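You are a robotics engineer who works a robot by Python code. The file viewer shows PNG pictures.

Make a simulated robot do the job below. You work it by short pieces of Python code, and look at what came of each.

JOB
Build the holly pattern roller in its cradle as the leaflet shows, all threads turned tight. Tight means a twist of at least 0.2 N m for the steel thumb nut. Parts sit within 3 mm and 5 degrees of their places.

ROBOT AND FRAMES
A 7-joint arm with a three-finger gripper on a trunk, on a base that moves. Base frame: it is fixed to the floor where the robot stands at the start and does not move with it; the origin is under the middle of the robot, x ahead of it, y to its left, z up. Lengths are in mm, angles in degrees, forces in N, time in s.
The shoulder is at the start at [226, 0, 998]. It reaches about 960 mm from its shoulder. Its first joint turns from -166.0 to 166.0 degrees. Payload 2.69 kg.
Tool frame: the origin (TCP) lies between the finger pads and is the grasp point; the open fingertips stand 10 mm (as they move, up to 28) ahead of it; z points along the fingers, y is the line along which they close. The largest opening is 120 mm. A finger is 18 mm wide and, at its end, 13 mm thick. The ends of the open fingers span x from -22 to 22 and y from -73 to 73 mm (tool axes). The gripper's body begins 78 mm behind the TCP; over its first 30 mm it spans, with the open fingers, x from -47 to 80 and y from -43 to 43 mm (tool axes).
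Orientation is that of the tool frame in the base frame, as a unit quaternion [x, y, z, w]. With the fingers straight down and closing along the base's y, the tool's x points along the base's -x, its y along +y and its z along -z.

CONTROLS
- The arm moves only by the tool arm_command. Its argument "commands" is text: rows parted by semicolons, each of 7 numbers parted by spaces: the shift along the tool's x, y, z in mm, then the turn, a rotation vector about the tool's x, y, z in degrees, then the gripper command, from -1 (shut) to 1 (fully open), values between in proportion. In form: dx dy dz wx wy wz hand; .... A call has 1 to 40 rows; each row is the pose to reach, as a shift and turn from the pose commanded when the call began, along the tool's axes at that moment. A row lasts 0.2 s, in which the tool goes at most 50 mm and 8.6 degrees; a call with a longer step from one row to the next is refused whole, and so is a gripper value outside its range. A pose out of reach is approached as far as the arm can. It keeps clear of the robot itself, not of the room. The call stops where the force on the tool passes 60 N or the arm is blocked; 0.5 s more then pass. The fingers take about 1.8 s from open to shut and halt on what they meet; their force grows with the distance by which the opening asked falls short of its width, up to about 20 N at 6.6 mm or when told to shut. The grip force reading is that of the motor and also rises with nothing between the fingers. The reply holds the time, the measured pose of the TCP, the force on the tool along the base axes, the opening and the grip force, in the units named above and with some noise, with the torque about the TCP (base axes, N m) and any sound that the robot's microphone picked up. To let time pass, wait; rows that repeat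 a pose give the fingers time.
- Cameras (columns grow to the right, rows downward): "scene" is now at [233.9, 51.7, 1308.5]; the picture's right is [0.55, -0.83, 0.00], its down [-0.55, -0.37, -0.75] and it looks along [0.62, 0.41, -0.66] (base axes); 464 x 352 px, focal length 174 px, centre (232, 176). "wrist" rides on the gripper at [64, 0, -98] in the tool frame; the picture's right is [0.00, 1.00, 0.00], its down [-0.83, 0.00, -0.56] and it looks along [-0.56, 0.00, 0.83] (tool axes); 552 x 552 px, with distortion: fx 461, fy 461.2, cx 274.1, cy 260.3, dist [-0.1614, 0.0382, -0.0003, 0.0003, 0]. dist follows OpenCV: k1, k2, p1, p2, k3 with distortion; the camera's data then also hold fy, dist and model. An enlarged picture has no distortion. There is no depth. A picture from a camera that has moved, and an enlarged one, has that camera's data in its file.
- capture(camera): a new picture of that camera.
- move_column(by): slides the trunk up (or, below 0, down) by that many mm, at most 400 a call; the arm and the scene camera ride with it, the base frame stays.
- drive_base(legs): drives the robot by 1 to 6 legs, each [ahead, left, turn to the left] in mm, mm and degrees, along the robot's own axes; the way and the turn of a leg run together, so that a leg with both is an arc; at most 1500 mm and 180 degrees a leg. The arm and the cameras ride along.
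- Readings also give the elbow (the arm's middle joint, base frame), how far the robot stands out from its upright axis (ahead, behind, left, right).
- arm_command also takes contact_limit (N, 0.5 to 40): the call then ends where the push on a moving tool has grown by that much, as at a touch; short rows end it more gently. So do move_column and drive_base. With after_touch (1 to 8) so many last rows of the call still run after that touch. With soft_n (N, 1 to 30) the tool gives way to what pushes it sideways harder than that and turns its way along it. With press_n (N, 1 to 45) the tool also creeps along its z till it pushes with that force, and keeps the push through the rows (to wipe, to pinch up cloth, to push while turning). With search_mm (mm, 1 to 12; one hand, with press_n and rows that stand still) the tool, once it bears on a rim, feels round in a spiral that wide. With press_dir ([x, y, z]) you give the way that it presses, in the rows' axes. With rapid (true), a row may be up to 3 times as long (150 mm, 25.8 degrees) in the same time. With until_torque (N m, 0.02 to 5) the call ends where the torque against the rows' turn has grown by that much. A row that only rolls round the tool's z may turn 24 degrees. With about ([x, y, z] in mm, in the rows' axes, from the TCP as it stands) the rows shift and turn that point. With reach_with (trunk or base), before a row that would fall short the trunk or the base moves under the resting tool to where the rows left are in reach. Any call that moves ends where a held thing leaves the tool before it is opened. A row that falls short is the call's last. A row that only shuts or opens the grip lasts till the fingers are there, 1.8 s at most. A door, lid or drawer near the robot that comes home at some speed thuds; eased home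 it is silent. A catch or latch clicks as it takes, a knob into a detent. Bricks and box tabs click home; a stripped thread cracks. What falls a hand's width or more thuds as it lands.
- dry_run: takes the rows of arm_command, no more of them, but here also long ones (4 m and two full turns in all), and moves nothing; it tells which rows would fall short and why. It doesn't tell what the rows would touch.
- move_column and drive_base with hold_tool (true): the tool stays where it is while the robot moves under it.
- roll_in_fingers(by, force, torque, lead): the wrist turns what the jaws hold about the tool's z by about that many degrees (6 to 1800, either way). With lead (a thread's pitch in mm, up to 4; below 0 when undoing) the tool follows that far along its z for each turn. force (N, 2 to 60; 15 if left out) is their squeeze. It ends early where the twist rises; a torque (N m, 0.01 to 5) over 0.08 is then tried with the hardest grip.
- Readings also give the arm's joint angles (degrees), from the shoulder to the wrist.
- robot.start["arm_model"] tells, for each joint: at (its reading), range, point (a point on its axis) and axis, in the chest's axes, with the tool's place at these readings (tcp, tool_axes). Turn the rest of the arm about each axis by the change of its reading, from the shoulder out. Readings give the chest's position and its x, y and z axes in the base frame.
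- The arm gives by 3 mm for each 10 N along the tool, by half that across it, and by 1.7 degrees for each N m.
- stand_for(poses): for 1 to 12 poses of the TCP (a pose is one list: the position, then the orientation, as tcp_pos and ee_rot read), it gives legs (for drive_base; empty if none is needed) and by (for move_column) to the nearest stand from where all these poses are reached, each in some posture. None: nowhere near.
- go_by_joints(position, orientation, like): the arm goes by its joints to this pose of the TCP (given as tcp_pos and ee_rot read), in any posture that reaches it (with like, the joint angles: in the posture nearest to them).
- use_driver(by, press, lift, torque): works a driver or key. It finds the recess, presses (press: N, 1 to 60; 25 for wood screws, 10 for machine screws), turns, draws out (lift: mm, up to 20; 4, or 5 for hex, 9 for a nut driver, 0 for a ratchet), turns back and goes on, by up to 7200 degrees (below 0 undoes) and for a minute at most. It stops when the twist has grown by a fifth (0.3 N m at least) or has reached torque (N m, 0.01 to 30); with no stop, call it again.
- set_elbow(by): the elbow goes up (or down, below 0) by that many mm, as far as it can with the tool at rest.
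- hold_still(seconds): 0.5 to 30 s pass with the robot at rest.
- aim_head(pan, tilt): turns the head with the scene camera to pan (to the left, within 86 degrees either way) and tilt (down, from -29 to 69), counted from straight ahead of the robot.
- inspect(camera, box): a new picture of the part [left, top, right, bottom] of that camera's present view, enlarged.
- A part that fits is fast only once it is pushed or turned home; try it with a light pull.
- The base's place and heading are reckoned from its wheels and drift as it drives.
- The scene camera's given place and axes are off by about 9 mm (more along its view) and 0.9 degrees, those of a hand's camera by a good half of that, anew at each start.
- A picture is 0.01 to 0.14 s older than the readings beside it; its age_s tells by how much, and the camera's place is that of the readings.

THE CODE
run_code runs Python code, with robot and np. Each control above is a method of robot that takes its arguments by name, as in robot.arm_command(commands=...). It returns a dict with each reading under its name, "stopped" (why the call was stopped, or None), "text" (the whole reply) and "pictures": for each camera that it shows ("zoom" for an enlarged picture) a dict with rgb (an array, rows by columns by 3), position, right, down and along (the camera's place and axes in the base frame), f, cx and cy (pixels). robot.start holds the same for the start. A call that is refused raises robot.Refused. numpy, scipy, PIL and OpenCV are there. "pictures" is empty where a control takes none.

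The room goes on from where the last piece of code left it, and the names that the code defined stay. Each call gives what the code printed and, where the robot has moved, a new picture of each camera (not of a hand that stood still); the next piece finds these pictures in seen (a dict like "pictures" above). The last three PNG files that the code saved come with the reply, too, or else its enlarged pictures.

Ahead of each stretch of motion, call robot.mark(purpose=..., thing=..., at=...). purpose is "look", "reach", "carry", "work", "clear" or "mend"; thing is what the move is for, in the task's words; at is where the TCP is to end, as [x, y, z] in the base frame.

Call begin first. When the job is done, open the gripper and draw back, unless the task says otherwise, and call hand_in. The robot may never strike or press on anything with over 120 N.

Request:
begin()

```text
The code runs in /workdir/runs/start0.
time: 0.0
tcp_pos: [544.1, 4.9, 1128.1]
ee_rot: [0.0, 1.0, 0.0, 0.0]
wrist_force: [-0.2, 0.2, -0.3]
ft_torque: [-0.01, 0.0, 0.02]
grip_width: 120.0
grasp_force: 0.1
joint angles: [66.9, 120.1, -49.0, 107.2, -45.2, 113.2, -118.6]
elbow: [370.5, -263.2, 1198.1]
trunk travel left (down, up): [-575.0, 38.0]
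robot x, y, heading: [-1.5, -1.8, 0.3]
stands out: [593.0, 306.0, 306.0, 335.0]
chest position: [125.7, 0.3, 998.6]
chest axes: [[1.0, 0.0, 0.0], [0.0, 1.0, 0.0], [0.0, 0.0, 1.0]]
head pan, tilt: [33.5, 41.6]
at 0 s; pictures: scene, wrist
```

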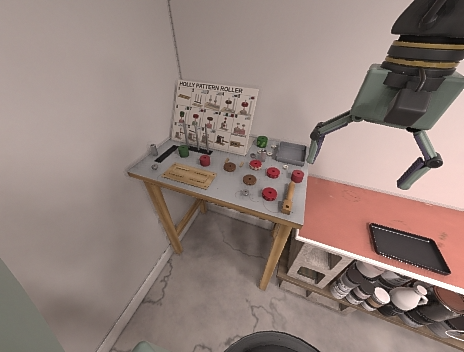

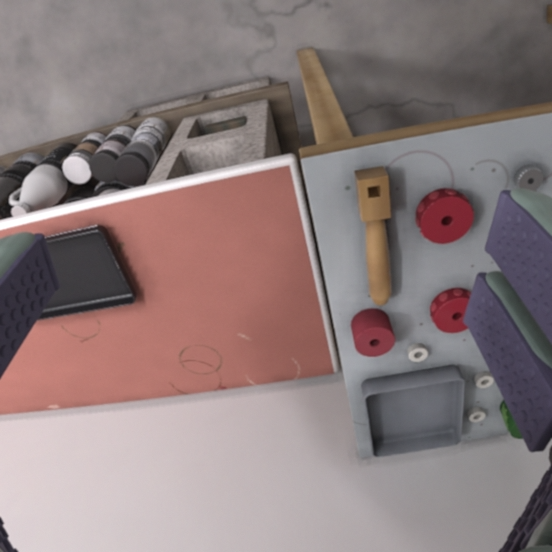

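```python
import numpy as np
from PIL import Image
print({k:v for k,v in robot.start.items() if k not in('pictures','text')})
for k,p in robot.start['pictures'].items():
    print(k,{a:b for a,b in p.items() if a!='rgb'})
r=robot.inspect(camera='scene',box=[165,72,265,162])
print(r['text'])
z=r['pictures']['zoom']; print(z['rgb'].shape,{a:b for a,b in z.items() if a!='rgb'})
Image.fromarray(z['rgb']).save('a.png')
r=robot.inspect(camera='scene',box=[120,115,225,205])
Image.fromarray(r['pictures']['zoom']['rgb']).save('b.png')
r=robot.inspect(camera='scene',box=[210,125,320,225])
Image.fromarray(r['pictures']['zoom']['rgb']).save('c.png')
```

```text
{'stopped': None, 'time': 0.0, 'tcp_pos': [544.1, 4.9, 1128.1], 'ee_rot': [0.0, 1.0, 0.0, 0.0], 'wrist_force': [-0.2, 0.2, -0.3], 'ft_torque': [-0.01, 0.0, 0.02], 'grip_width': 120.0, 'grasp_force': 0.1, 'joint angles': [66.9, 120.1, -49.0, 107.2, -45.2, 113.2, -118.6], 'elbow': [370.5, -263.2, 1198.1], 'trunk travel left (down, up)': [-575.0, 38.0], 'robot x, y, heading': [-1.5, -1.8, 0.3], 'stands out': [593.0, 306.0, 306.0, 335.0], 'chest position': [125.7, 0.3, 998.6], 'chest axes': [[1.0, 0.0, 0.0], [0.0, 1.0, 0.0], [0.0, 0.0, 1.0]], 'head pan, tilt': [33.5, 41.6], 'arm_model': {'at': [66.88, 120.14, -48.98, 107.16, -45.25, 113.21, -118.57], 'range': [[-164.0, 164.0], [-66.0, 124.0], [-147.0, 147.0], [2.0, 147.0], [-164.0, 164.0], [-115.0, 115.0], [-172.0, 172.0]], 'point': [[100.0, 0.0, 100.0], [100.0, 0.0, 0.0], [136.7, -85.9, 54.2], [242.2, -265.2, 200.8], [310.1, -192.7, 269.0], [417.6, 4.9, 365.5], [417.6, 4.9, 295.5]], 'axis': [[0.0, 0.0, -1.0], [-0.9197, -0.3927, 0.0], [0.3396, -0.7953, 0.5021], [-0.7524, 0.0907, 0.6525], [0.4392, 0.8073, 0.3942], [-0.8784, 0.478, -0.0003], [0.0003, 0.0, -1.0]], 'slides': [False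, False, False, False, False, False, False], 'tcp': [417.7, 4.9, 130.1], 'tool_axes': [[-1.0, -0.0003, -0.0003], [-0.0003, 1.0, 0.0], [0.0003, 0.0, -1.0]]}}
scene {'position': array([ 233.9,   51.7, 1308.5]), 'right': array([ 0.5526, -0.8335,  0.    ]), 'down': array([-0.5529, -0.3666, -0.7483]), 'along': array([ 0.6236,  0.4135, -0.6634]), 'f': 174.3, 'cx': 232.0, 'cy': 176.0, 'age_s': 0.127}
wrist {'position': array([ 478.5,    3.8, 1226.9]), 'right': array([-5.9e-03,  1.0e+00,  4.0e-04]), 'down': array([0.8299, 0.0046, 0.5579]), 'along': array([ 0.5579,  0.0036, -0.8299]), 'f': 461.0, 'cx': 274.1, 'cy': 260.3, 'fy': 461.2, 'dist': array([-0.1614,  0.0382, -0.0003,  0.0003,  0.    ]), 'model': 'radial', 'age_s': 0.108}
3.91 times; it has an f, cx and cy of its own
(352, 464, 3) {'position': array([ 233.9,   51.7, 1308.5]), 'right': array([ 0.5526, -0.8335,  0.    ]), 'down': array([-0.5529, -0.3666, -0.7483]), 'along': array([ 0.6236,  0.4135, -0.6634]), 'f': 681.6, 'cx': 298.5, 'cy': 406.8, 'age_s': 0.127}
at 0 s; pictures: a.png, b.png, c.png
```

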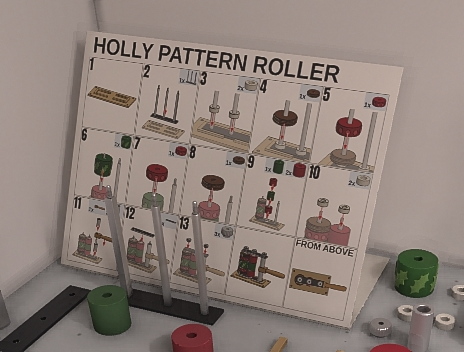

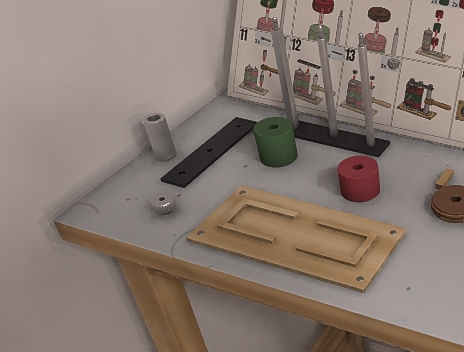

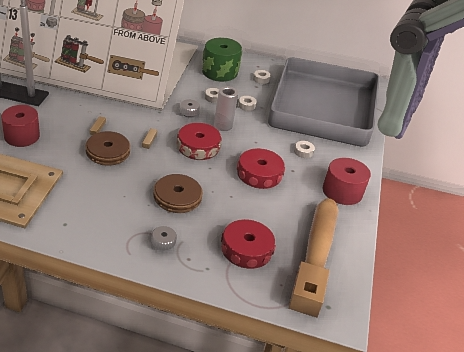

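```python
import cv2
def zoom(cam,box,name=None,scale=2):
    r=robot.inspect(camera=cam,box=[float(b) for b in box])
    z=r['pictures']['zoom']
    if name:
        im=Image.fromarray(z['rgb']); im=im.resize((int(im.width*scale),int(im.height*scale)),Image.LANCZOS); im.save(name)
    return z
z1=zoom('scene',[172,80,224,119],'a.png',2.5)
z2=zoom('scene',[208,85,260,124],'b.png',2.5)
z3=zoom('scene',[170,110,256,160],'c.png',2.5)
print(z1['f'],z2['f'],z3['f'])
```

```text
1555.0 1555.0 940.2
at 0 s; pictures: a.png, b.png, c.png
```

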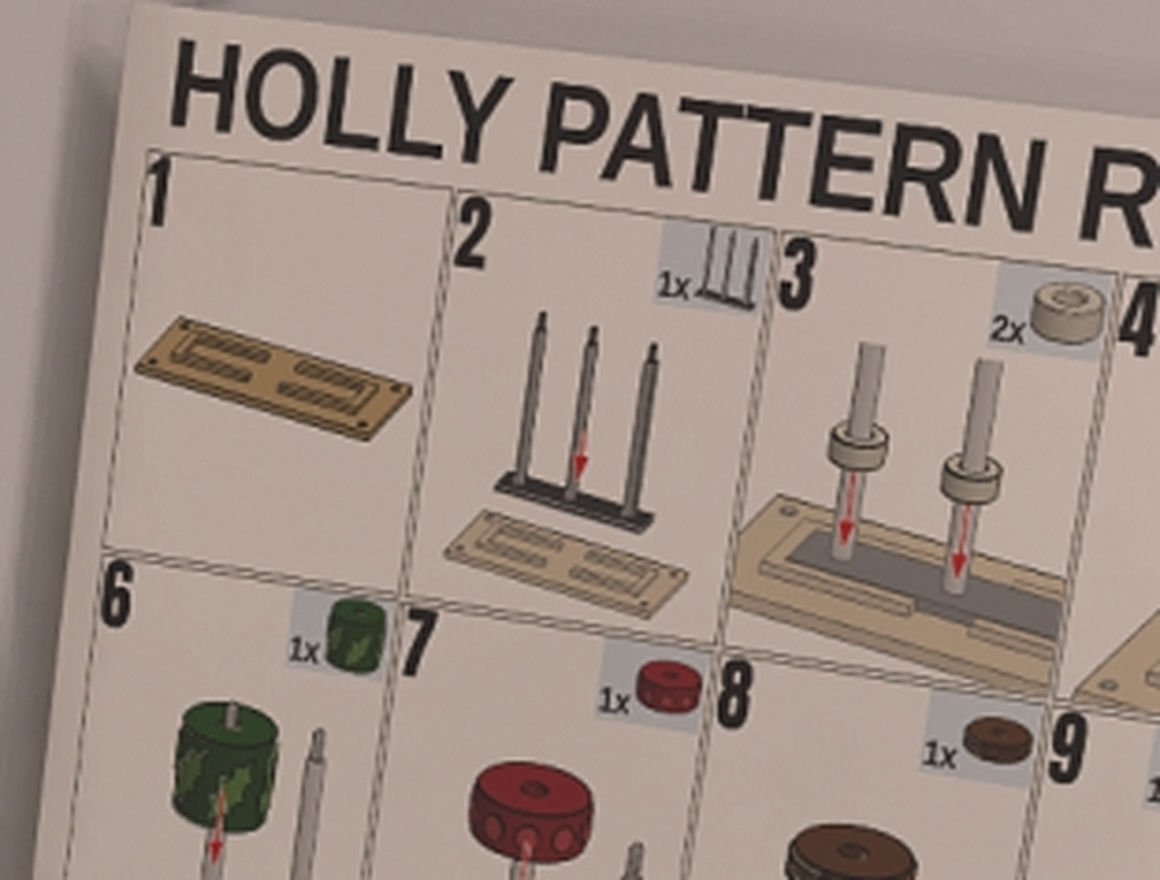

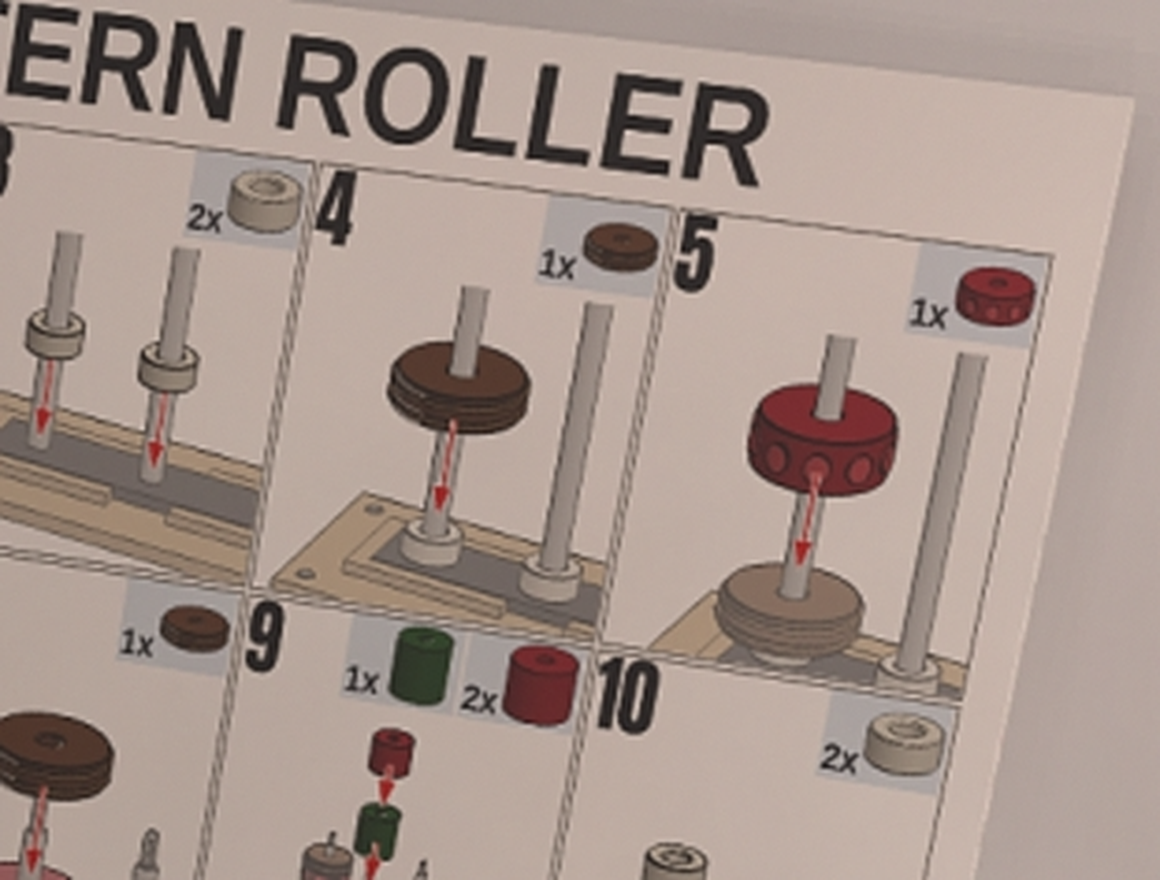

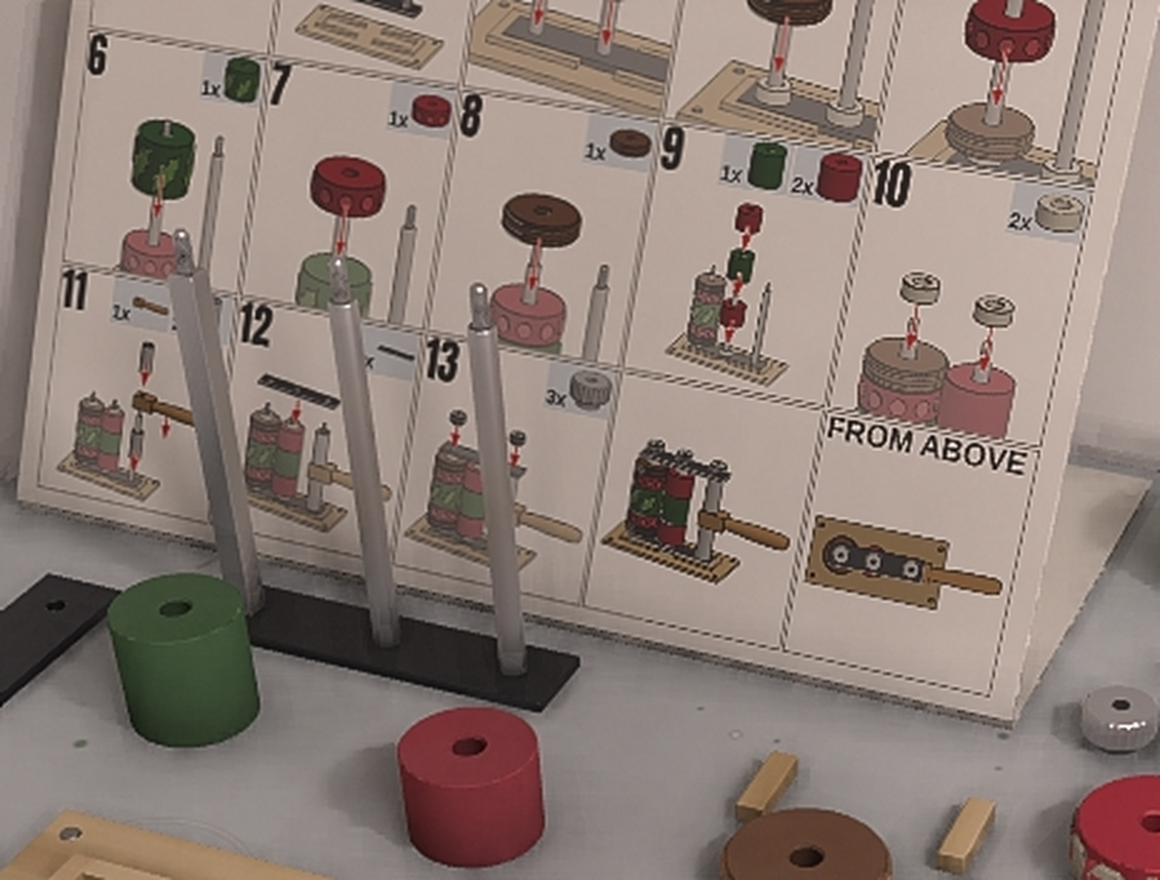

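```python
z1=zoom('scene',[171,126,209,154],'a.png',2.5)
z2=zoom('scene',[198,130,250,160],'b.png',2.5)
z3=zoom('scene',[215,114,255,144],'c.png',2.5)
```

```text
at 0 s; pictures: a.png, b.png, c.png
```

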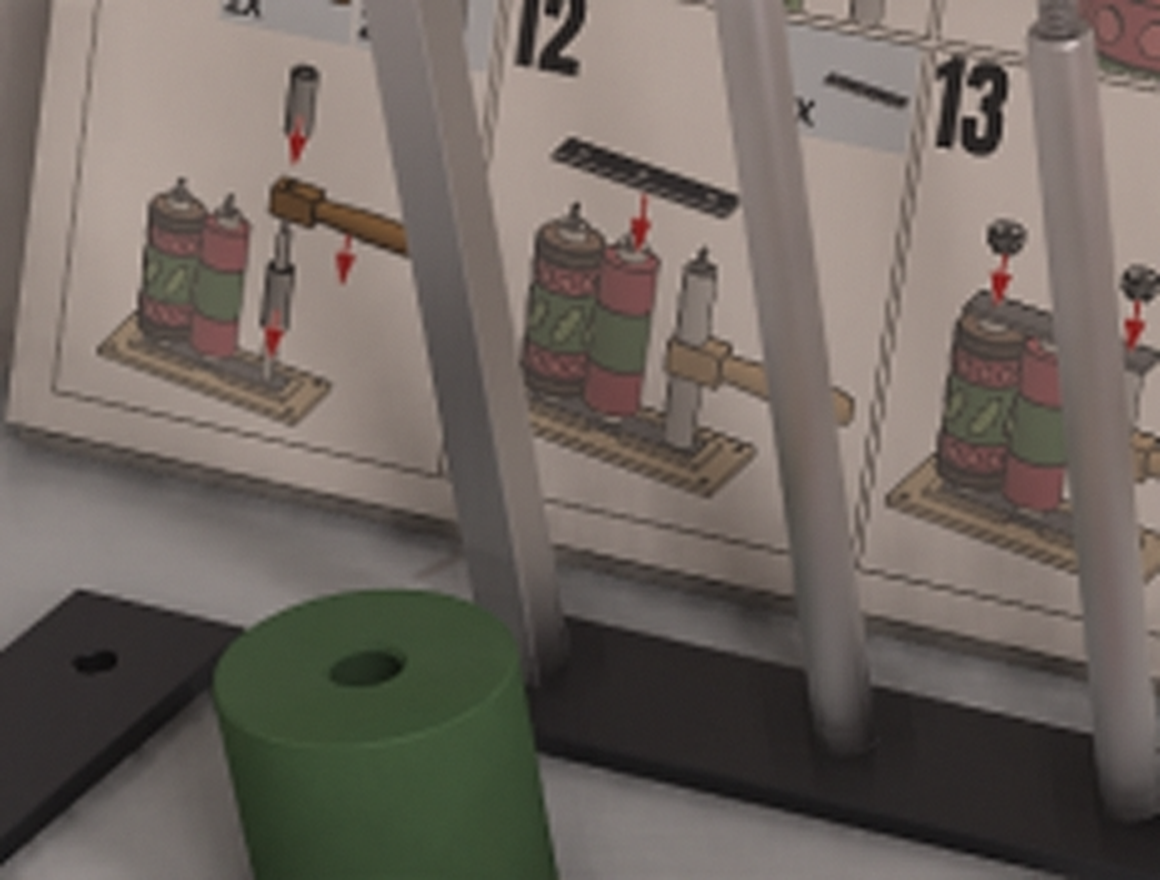

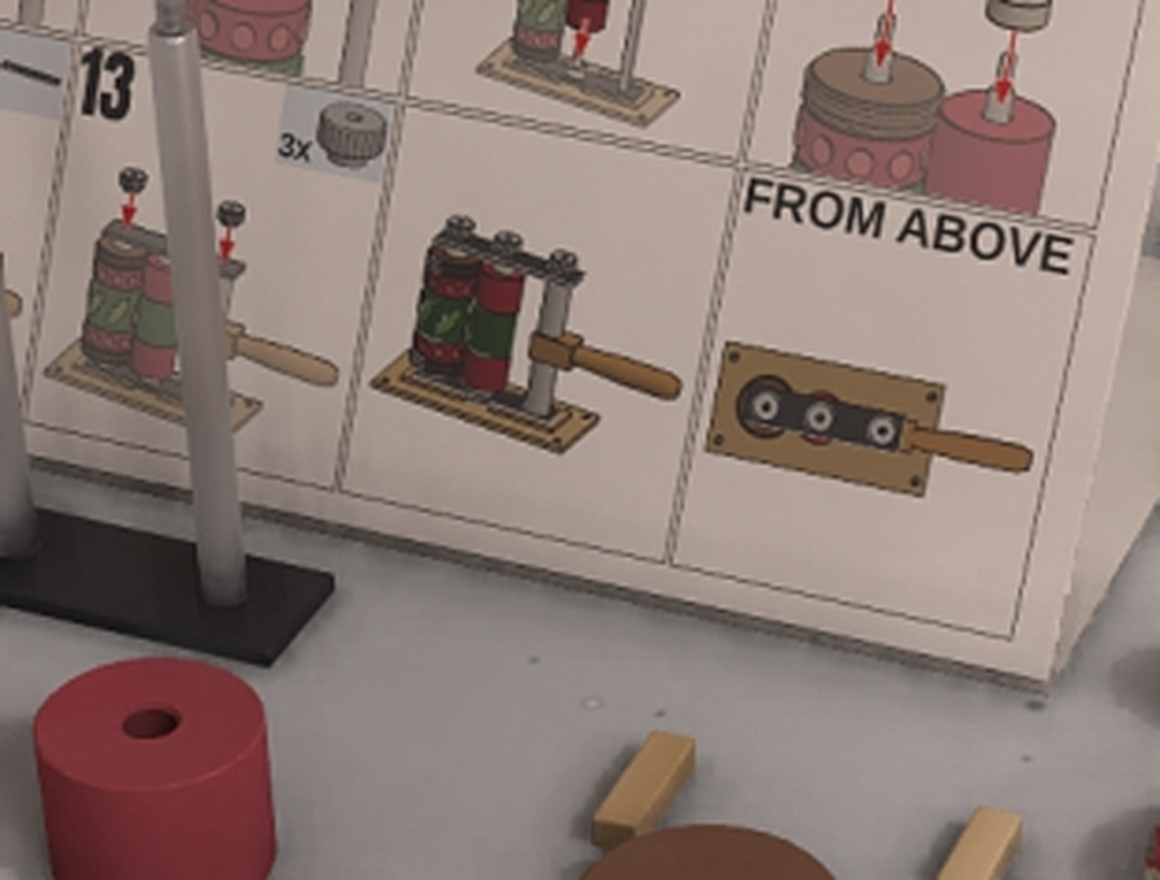

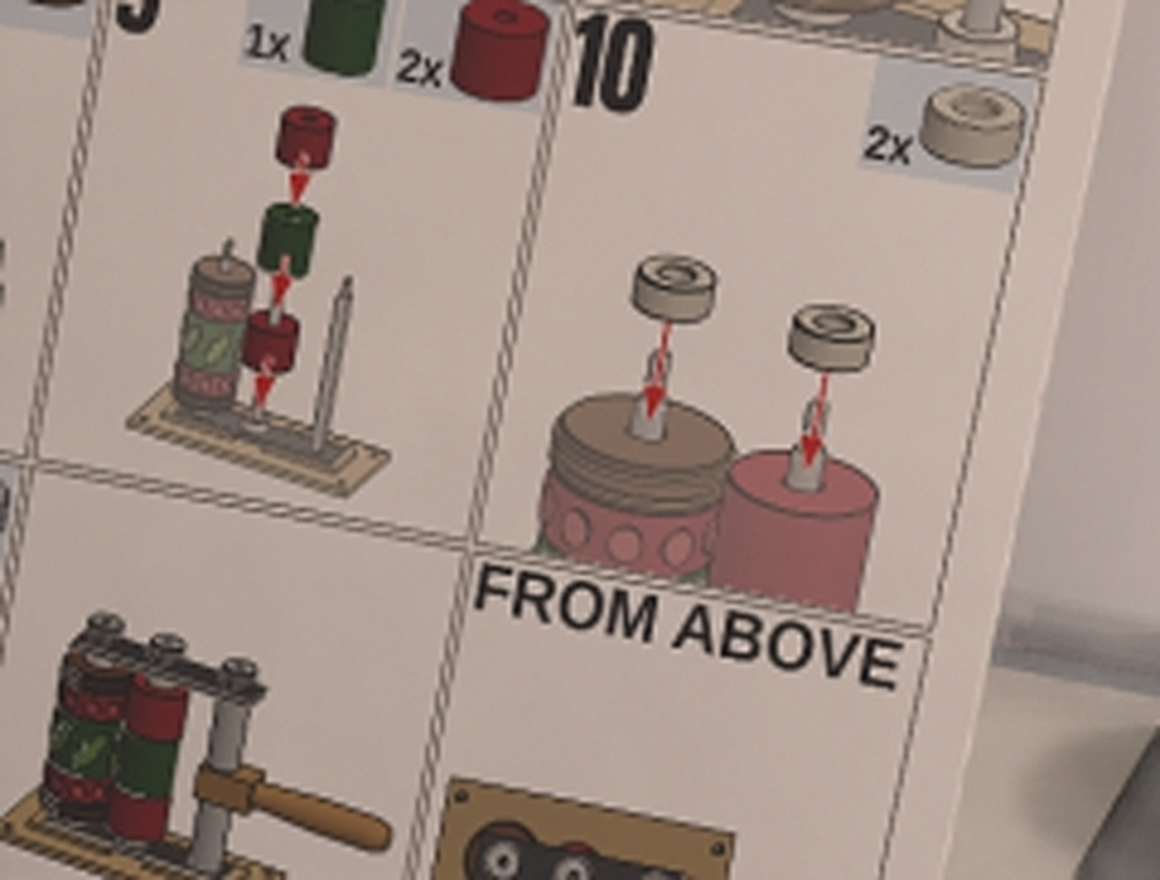

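```python
z1=zoom('scene',[140,130,217,189],'a.png',2.5)
z2=zoom('scene',[215,128,292,187],'b.png',2.5)
z3=zoom('scene',[235,160,312,219],'c.png',2.5)
```

```text
at 0 s; pictures: a.png, b.png, c.png
```

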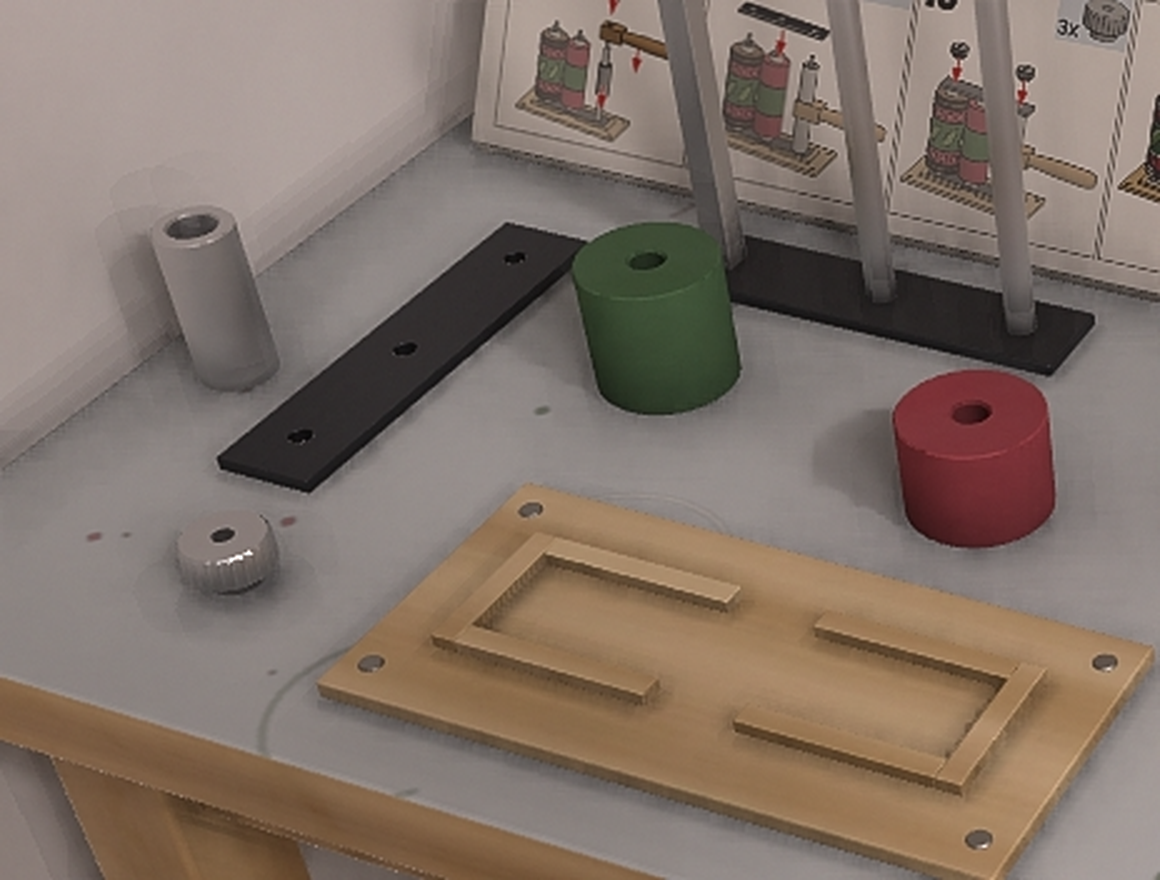

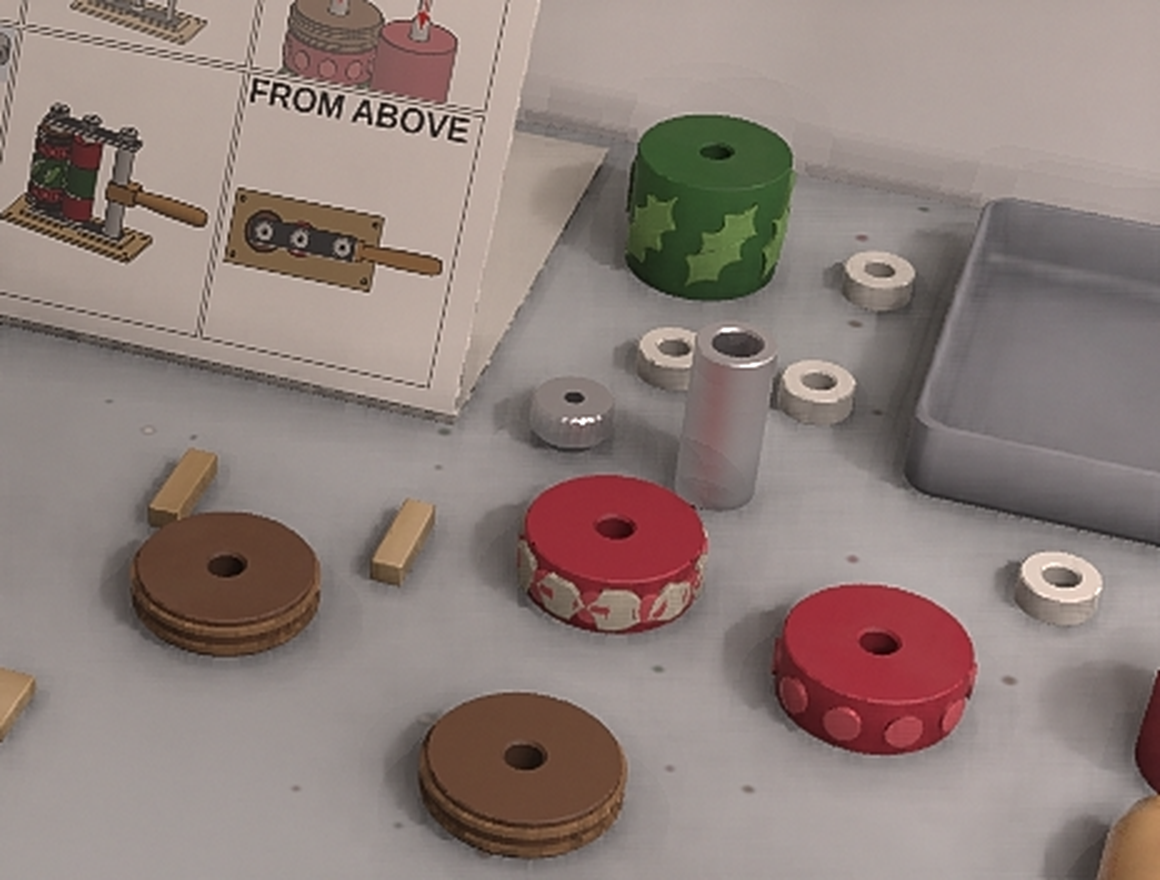

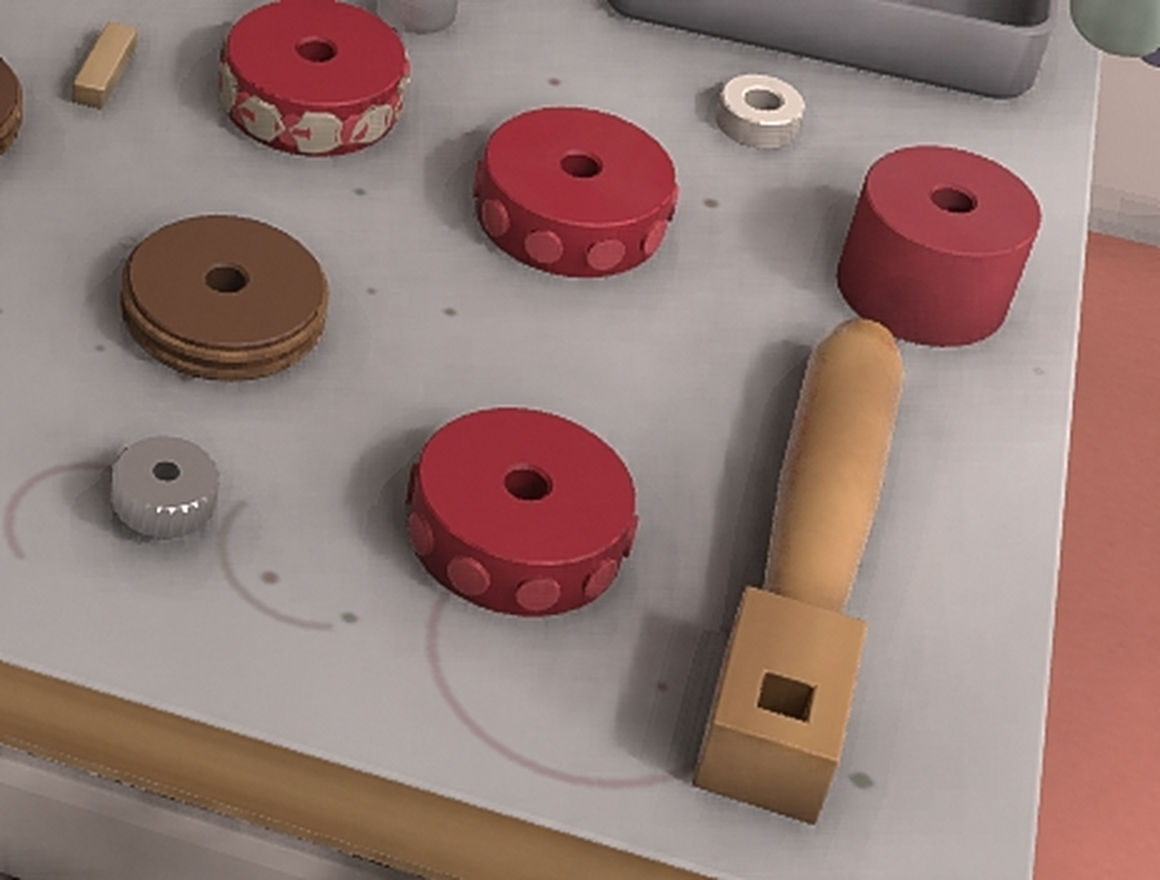

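```python
from scipy.spatial.transform import Rotation as Rot, Slerp
from scipy.optimize import least_squares
np.set_printoptions(precision=2,suppress=True,linewidth=150)
def camR(p): return np.array([p['right'],p['down'],p['along']],float)
def ray(p,u,v):
    fx=p['f']; fy=p.get('fy',fx)
    if 'dist' in p and p['dist'] is not None:
        K=np.array([[fx,0,p['cx']],[0,fy,p['cy']],[0,0,1.]])
        x,y=cv2.undistortPointsIter(np.array([[[u,v]]],float),K,np.array(p['dist'],float),None,None,(3,50,1e-9))[0,0]
    else: x,y=(u-p['cx'])/fx,(v-p['cy'])/fy
    d=np.array([x,y,1.])@camR(p); return np.array(p['position'],float),d/np.linalg.norm(d)
def proj(p,X):
    X=np.atleast_2d(np.array(X,float)); c=(X-p['position'])@camR(p).T
    x=c[:,0]/c[:,2]; y=c[:,1]/c[:,2]
    if 'dist' in p and p['dist'] is not None:
        k1,k2,p1,p2,k3=p['dist']; r2=x*x+y*y; s=1+k1*r2+k2*r2**2+k3*r2**3
        x,y=x*s+2*p1*x*y+p2*(r2+2*x*x), y*s+p1*(r2+2*y*y)+2*p2*x*y
    return np.stack([p['f']*x+p['cx'],p.get('fy',p['f'])*y+p['cy']],1)
def onz(p,u,v,z):
    o,d=ray(p,u,v); return o+d*(z-o[2])/d[2]
def tri(obs):
    A=np.zeros((3,3));b=np.zeros(3);rs=[ray(*o) for o in obs]
    for o,d in rs:
        M=np.eye(3)-np.outer(d,d);A+=M;b+=M@o
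    X=np.linalg.solve(A,b)
    return X,[round(float(np.linalg.norm(np.cross(X-o,d))),1) for o,d in rs]
SL,SM,SR=z1,z2,z3
W0=zoom('wrist',[330,140,552,460],'a.png',2)
print({a:b for a,b in W0.items() if a!='rgb'},W0['rgb'].shape)
w=robot.start['pictures']['wrist']
for n,a,b in [('berry',(SR,528/2.5,484/2.5),(w,449,220)),('berry2',(SR,580/2.5,165/2.5),(w,457,316)),('red',(SR,953/2.5,200/2.5),(w,375,343)),('handle',(SR,787/2.5,696/2.5),(w,374,191)),('wash',(SR,763/2.5,99/2.5),(w,419,354)),('nut',(SR,166/2.5,471/2.5),(w,531,179))]:
    print(n,tri([a,b]))
```

```text
{'position': array([ 478.5,    3.8, 1226.9]), 'right': array([-0.01,  1.  ,  0.  ]), 'down': array([0.83, 0.  , 0.56]), 'along': array([ 0.56,  0.  , -0.83]), 'f': 729.4, 'cx': 23.6, 'cy': 204.5, 'age_s': 0.108} (552, 552, 3)
berry (array([704.92, 187.23, 810.7 ]), [2.0, 2.0])
berry2 (array([843.3 , 231.16, 803.17]), [2.4, 2.4])
red (array([881.35, 130.99, 809.61]), [2.6, 2.6])
handle (array([675.  , 104.87, 809.14]), [0.3, 0.3])
wash (array([918.28, 199.42, 793.33]), [2.6, 2.6])
nut (array([656.45, 267.61, 809.88]), [0.8, 0.8])
at 0 s; pictures: a.png
```

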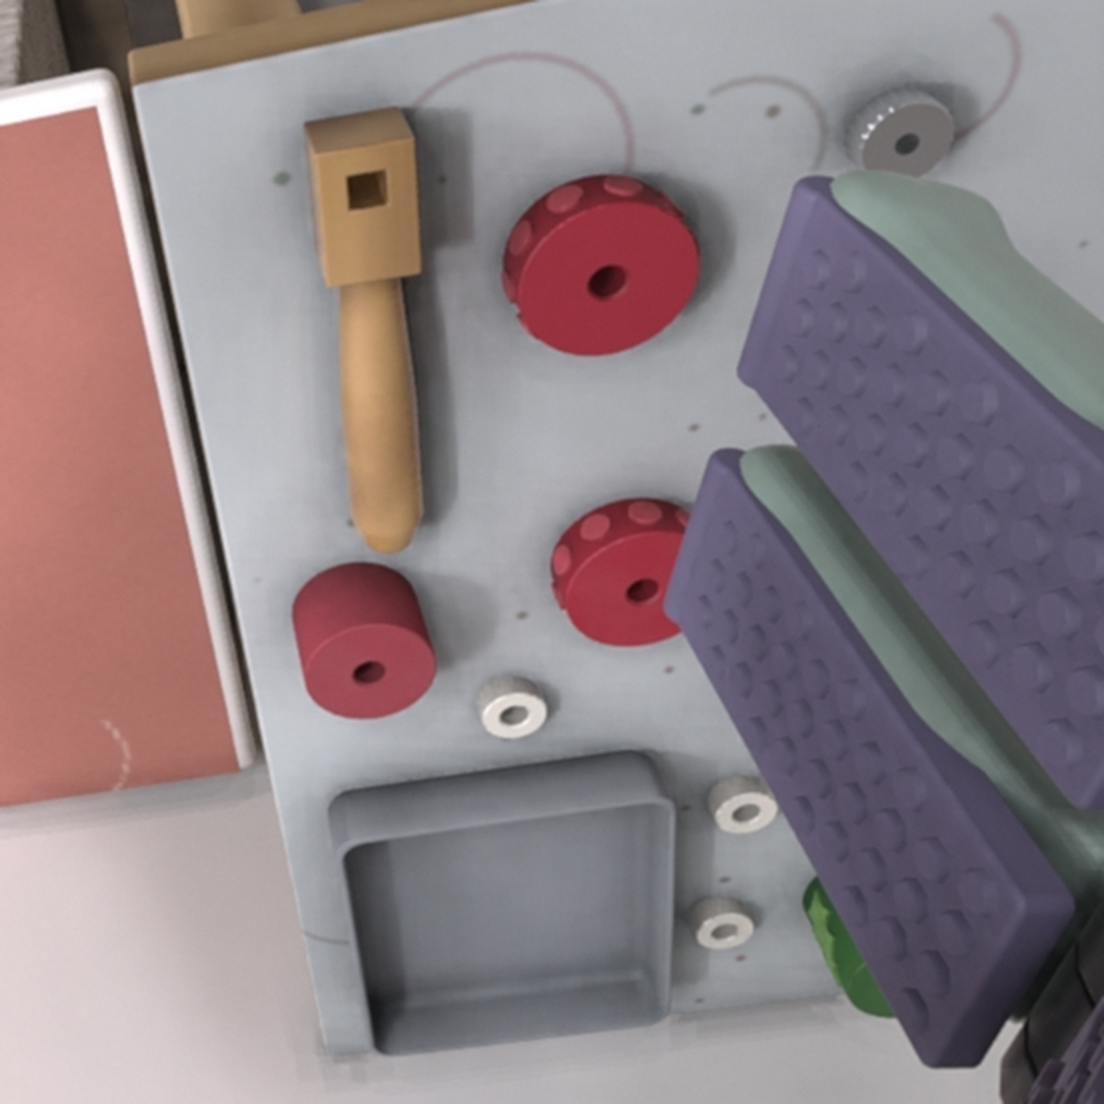

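```python
def topview(pics,z,x0,x1,y0,y1,res=1.0,name='a.png',grid=50):
    xs=np.arange(x1,x0,-res); ys=np.arange(y1,y0,-res)
    Y,X=np.meshgrid(ys,xs); P=np.stack([X.ravel(),Y.ravel(),np.full(X.size,z)],1)
    out=np.zeros(X.shape+(3,),np.uint8)
    for p in pics:
        uv=proj(p,P).astype(np.float32); h,w_=p['rgb'].shape[:2]
        m=((uv[:,0]>=0)&(uv[:,0]<w_-1)&(uv[:,1]>=0)&(uv[:,1]<h-1)).reshape(X.shape)
        im=cv2.remap(np.ascontiguousarray(p['rgb']),uv[:,0].reshape(X.shape),uv[:,1].reshape(X.shape),cv2.INTER_CUBIC)
        out[m]=im[m]
    if grid:
        for gx in np.arange(np.ceil(x0/grid)*grid,x1,grid):
            r_=int(round((x1-gx)/res)); out[min(r_,out.shape[0]-1),::4]=(0,0,255); cv2.putText(out,str(int(gx)),(2,r_-2),0,0.4,(0,0,255),1)
        for gy in np.arange(np.ceil(y0/grid)*grid,y1,grid):
            c_=int(round((y1-gy)/res)); out[::4,min(c_,out.shape[1]-1)]=(0,0,255); cv2.putText(out,str(int(gy)),(c_+2,12),0,0.4,(0,0,255),1)
    if name: Image.fromarray(out).save(name)
    return out
S0=[zoom('scene',[100,100,330,275])]
for bx in ([120,130,197,189],[170,110,247,169],[170,150,247,209],[235,125,312,184],[235,175,312,234]):
    S0.append(zoom('scene',bx))
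topview(S0,785,400,1200,-100,1000,1.0)
s=robot.start['pictures']['scene']
for n,uv in dict(fl=(127,171),fr=(302,224),br=(309,147),bl=(170,138)).items(): print(n,onz(s,*uv,785))
```

```text
fl [483.91 806.96 785.  ]
fr [651.31  38.34 785.  ]
br [1166.19  154.95  785.  ]
bl [806.91 878.3  785.  ]
at 0 s; pictures: a.png
```

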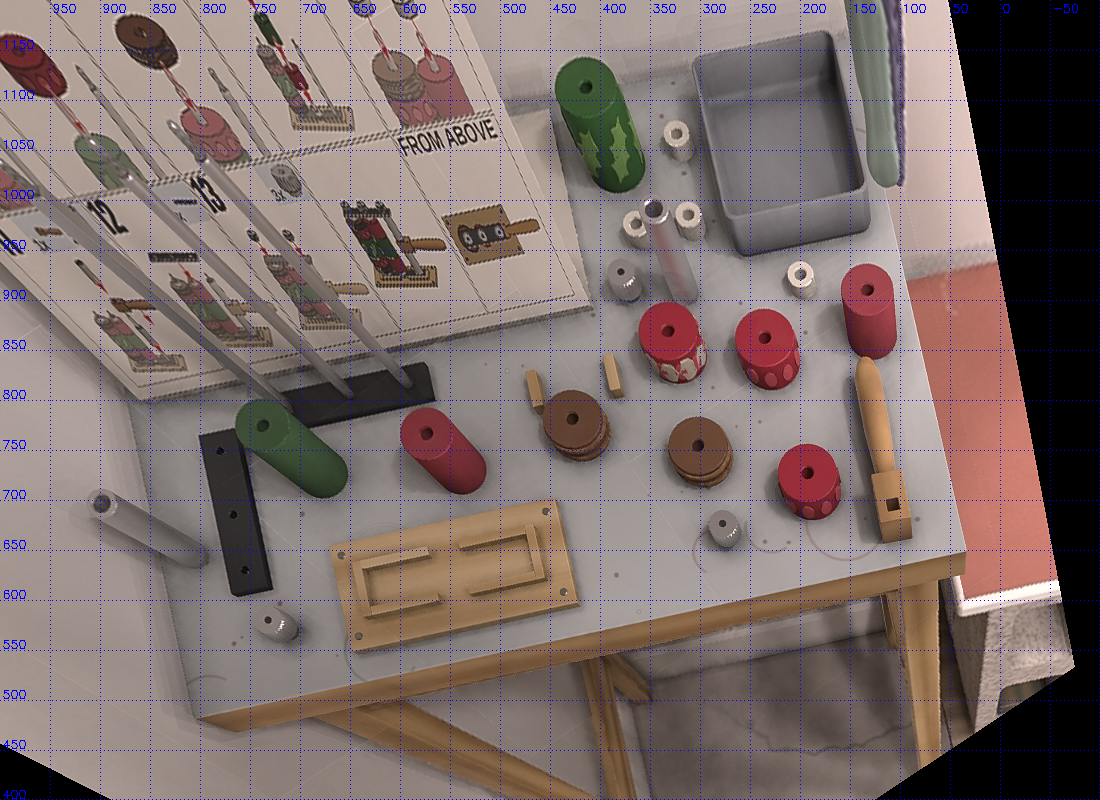

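```python
topview([s],0,-400,1400,-600,1200,2.0,grid=200)
for uv in [(173,247),(107,349),(140,298),(182,252),(263,289)]: print(uv,onz(s,*uv,0))
zoom('scene',[0,150,270,352],'b.png',2)
print(robot.stand_for(poses=[[650,810,810,0,1,0,0],[1040,390,810,0,1,0,0],[1050,320,800,0,1,0,0],[620,545,1020,0,1,0,0],[740,115,800,0,1,0,0],[810,650,1100,0,1,0,0]])['text'])
```

```text
(173, 247) [519.5  790.01   0.  ]
(107, 349) [-65.26 654.14   0.  ]
(140, 298) [173.2  709.54   0.  ]
(182, 252) [530.06 703.19   0.  ]
(263, 289) [647.95  83.13   0.  ]
legs: [[300.0, 300.0, 0.0]]
by: 0.0
at 0 s; pictures: scene, wrist, a.png, b.png
```

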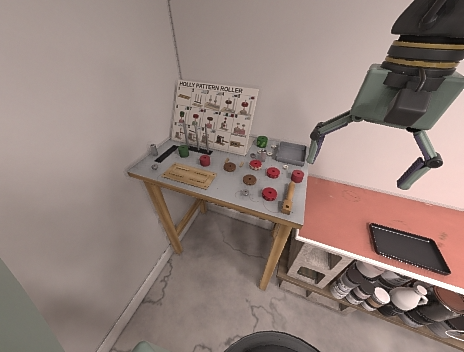

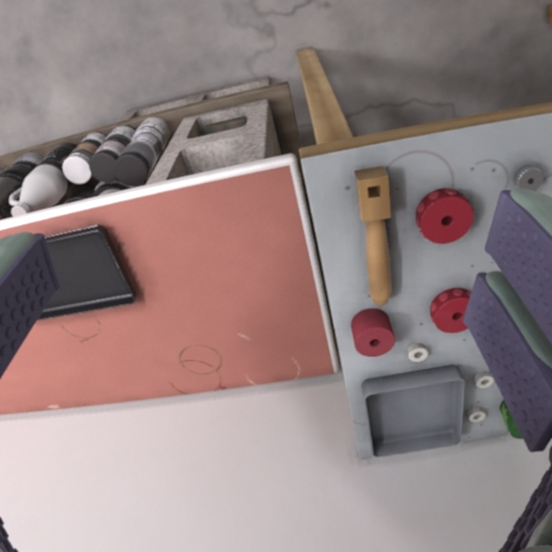

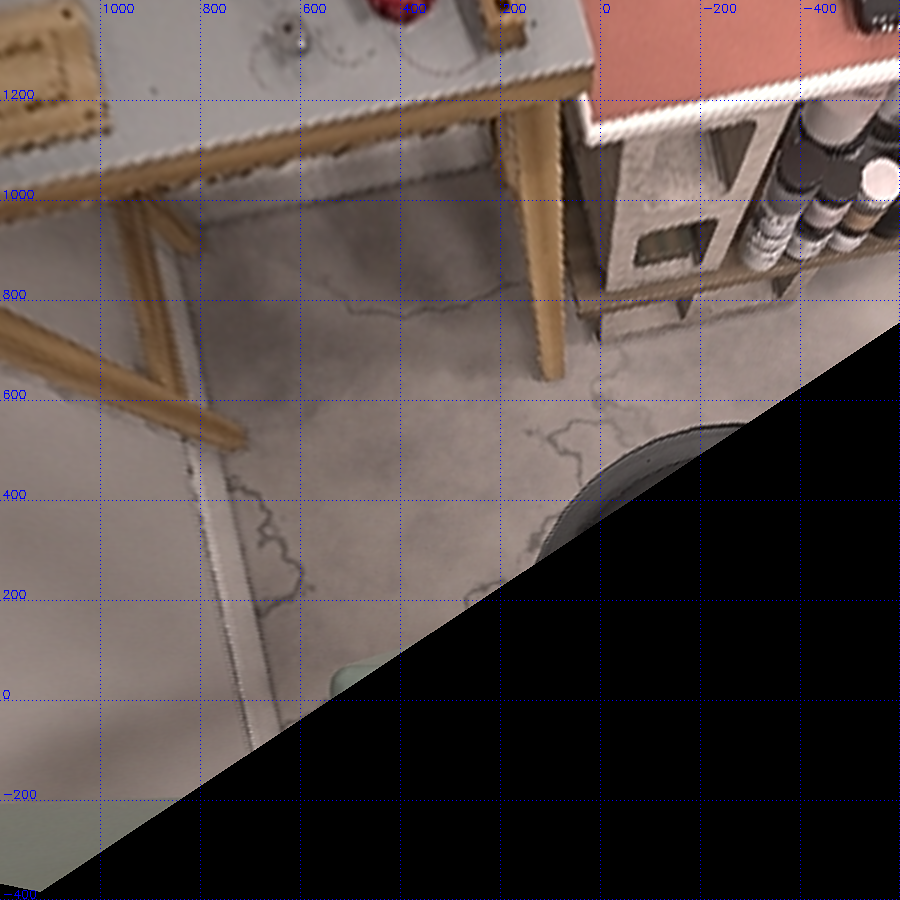

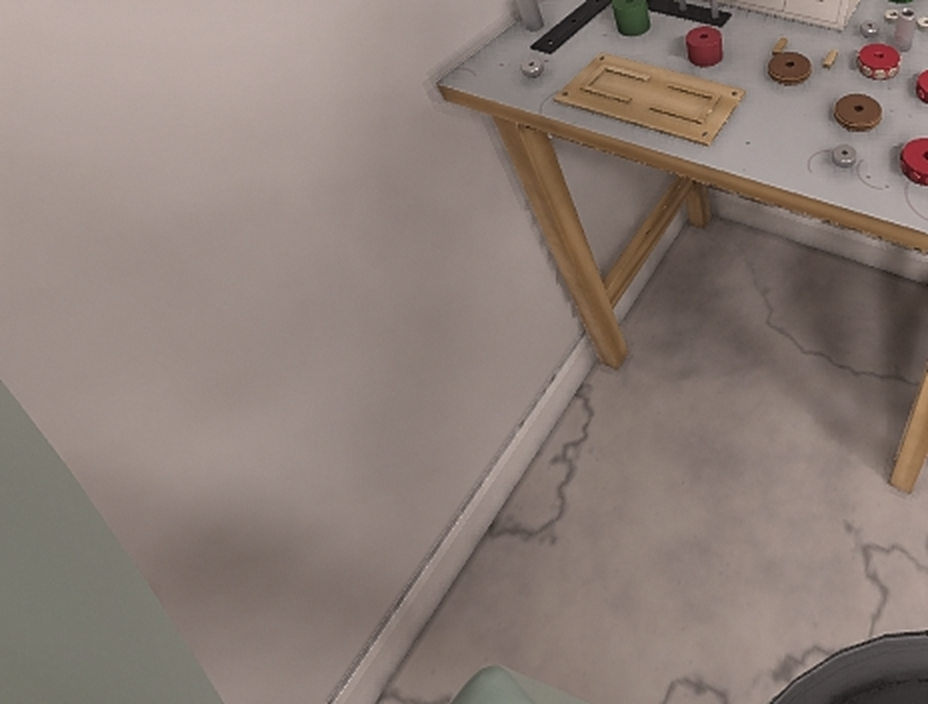

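```python
AM=robot.start['arm_model']
Pj=np.array(AM['point']);Aj=np.array(AM['axis']);q0=np.array(AM['at']);QR=np.array(AM['range'])
def fk(q):
    R=np.eye(3);t=np.zeros(3);pts=[]
    for i in range(7):
        pts.append(R@Pj[i]+t)
        Ri=Rot.from_rotvec(Aj[i]/np.linalg.norm(Aj[i])*np.radians(q[i]-q0[i])).as_matrix()
        t=t+R@(Pj[i]-Ri@Pj[i]);R=R@Ri
    return R@np.array(AM['tcp'])+t,R@np.array(AM['tool_axes']).T,pts
def Rdown(yaw):
    # yaw: direction of tool x in the base frame, degrees
    c,s_=np.cos(np.radians(yaw)),np.sin(np.radians(yaw))
    x=np.array([c,s_,0]);z=np.array([0,0,-1.]);return np.stack([x,np.cross(z,x),z],1)
def ik(p,R,qi):
    def f(q):
        pp,RR,_=fk(q); return np.r_[pp-p,Rot.from_matrix(RR.T@R).as_rotvec()*300,(q-qi)*0.004,np.maximum(0,np.abs(q[5])-105)*0.1]
    r=least_squares(f,np.clip(qi,QR[:,0]+.1,QR[:,1]-.1),bounds=(QR[:,0],QR[:,1])); return r.x,np.linalg.norm(r.fun[:6])
for uc,vc in [(-420,320)]:
  for n,(u,v,z) in dict(rod1=(78,567,1020),rod1l=(78,567,900),rod3=(78,437,1020),rod3l=(78,437,880),frame=(290,570,930),sleeve=(163,730,840),holly=(449,257,830),hollyup=(449,257,950),nut=(69,227,815),handle=(64,62,815)).items():
    for yaw in (180,90,0,-90):
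        qi=q0.copy();qi[6]=q0[6]+(180-yaw)
        q,e=ik(np.array([u-uc-126,v-vc,z-998]),Rdown(yaw),qi)
        if yaw in(90,) or e>1: print(n,yaw,q.round(0),round(e,1),fk(q)[2][3].round(0))
```

```text
rod1 90 [ 29. 124. -67. 115. -50.  94.   4.] 0.0 [ 370. -112.  213.]
rod1 -90 [ 33. 124. -69. 113. -48.  92. 172.] 42.9 [ 363. -130.  212.]
rod1l 90 [ 27. 116. -79. 126. -63.  83.  10.] 0.0 [ 401. -112.  165.]
rod1l -90 [ 31. 124. -85. 122. -53.  75. 172.] 44.1 [ 371. -125.  204.]
rod3 90 [ 58. 123. -57. 126. -45.  93. -11.] 0.0 [ 280. -230.  214.]
rod3l 90 [ 52. 111. -74. 139. -64.  84.  -2.] 0.0 [ 331. -242.  139.]
frame 90 [ 18. 107. -83.  87. -73.  97. -19.] 0.0 [436. -75. 111.]
sleeve 90 [ -2. 100. -89.  92. -79.  91.   5.] 0.0 [452.  49.  66.]
sleeve -90 [  -8.  124. -116.   91.  -52.   69.  172.] 9.6 [400.  74. 189.]
holly 90 [ 38.  96. -89.  63. -85.  94. -64.] 0.0 [ 405. -190.   41.]
hollyup 90 [ 34. 105. -85.  54. -80. 103. -68.] 0.0 [ 407. -164.   99.]
nut 90 [ 92.  94. -80. 145. -80.  92. -37.] 0.0 [ 120. -360.   33.]
handle 90 [110.  92. -82. 130. -83.  94. -70.] 0.0 [  10. -350.   20.]
at 0 s; pictures: none, as the robot has not moved
```

```python
robot.mark(purpose='reach',thing='roller frame (drive to the table)',at=[676,372,1128])
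r=robot.drive_base(legs=[[172,237,12]]); print(r['text'])
robot.mark(purpose='look',thing='parts on the table',at=r['tcp_pos'])
r=robot.aim_head(pan=10,tilt=45); print(r['text'])
```

```text
time: 2.7
tcp_pos: [679.7, 364.8, 1128.7]
ee_rot: [-0.099, 0.995, 0.0, 0.001]
wrist_force: [-0.3, 0.1, -0.4]
ft_torque: [0.0, 0.0, -0.01]
grip_width: 120.0
grasp_force: 0.1
joint angles: [66.9, 120.1, -49.0, 107.2, -45.3, 113.2, -118.6]
elbow: [562.7, 65.4, 1198.9]
trunk travel left (down, up): [-575.0, 38.0]
robot x, y, heading: [147.6, 253.1, 11.3]
stands out: [593.0, 306.0, 306.0, 334.0]
chest position: [271.7, 276.9, 998.7]
chest axes: [[0.9803, 0.1976, -0.0001], [-0.1976, 0.9803, -0.0002], [0.0001, 0.0002, 1.0]]
head pan, tilt: [33.5, 41.6]
time: 4.0
tcp_pos: [679.8, 365.0, 1128.7]
ee_rot: [-0.099, 0.995, 0.0, 0.001]
wrist_force: [-0.3, -0.4, -0.2]
ft_torque: [0.0, 0.0, 0.02]
grip_width: 120.0
grasp_force: 0.1
joint angles: [66.9, 120.1, -49.0, 107.2, -45.3, 113.2, -118.6]
elbow: [562.7, 65.4, 1198.9]
trunk travel left (down, up): [-575.0, 38.0]
robot x, y, heading: [147.7, 253.4, 11.3]
stands out: [593.0, 306.0, 306.0, 335.0]
chest position: [271.8, 277.1, 998.7]
chest axes: [[0.9803, 0.1976, 0.0], [-0.1976, 0.9803, 0.0], [0.0, 0.0, 1.0]]
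head pan, tilt: [10.0, 45.1]
at 4 s; pictures: scene, wrist
```

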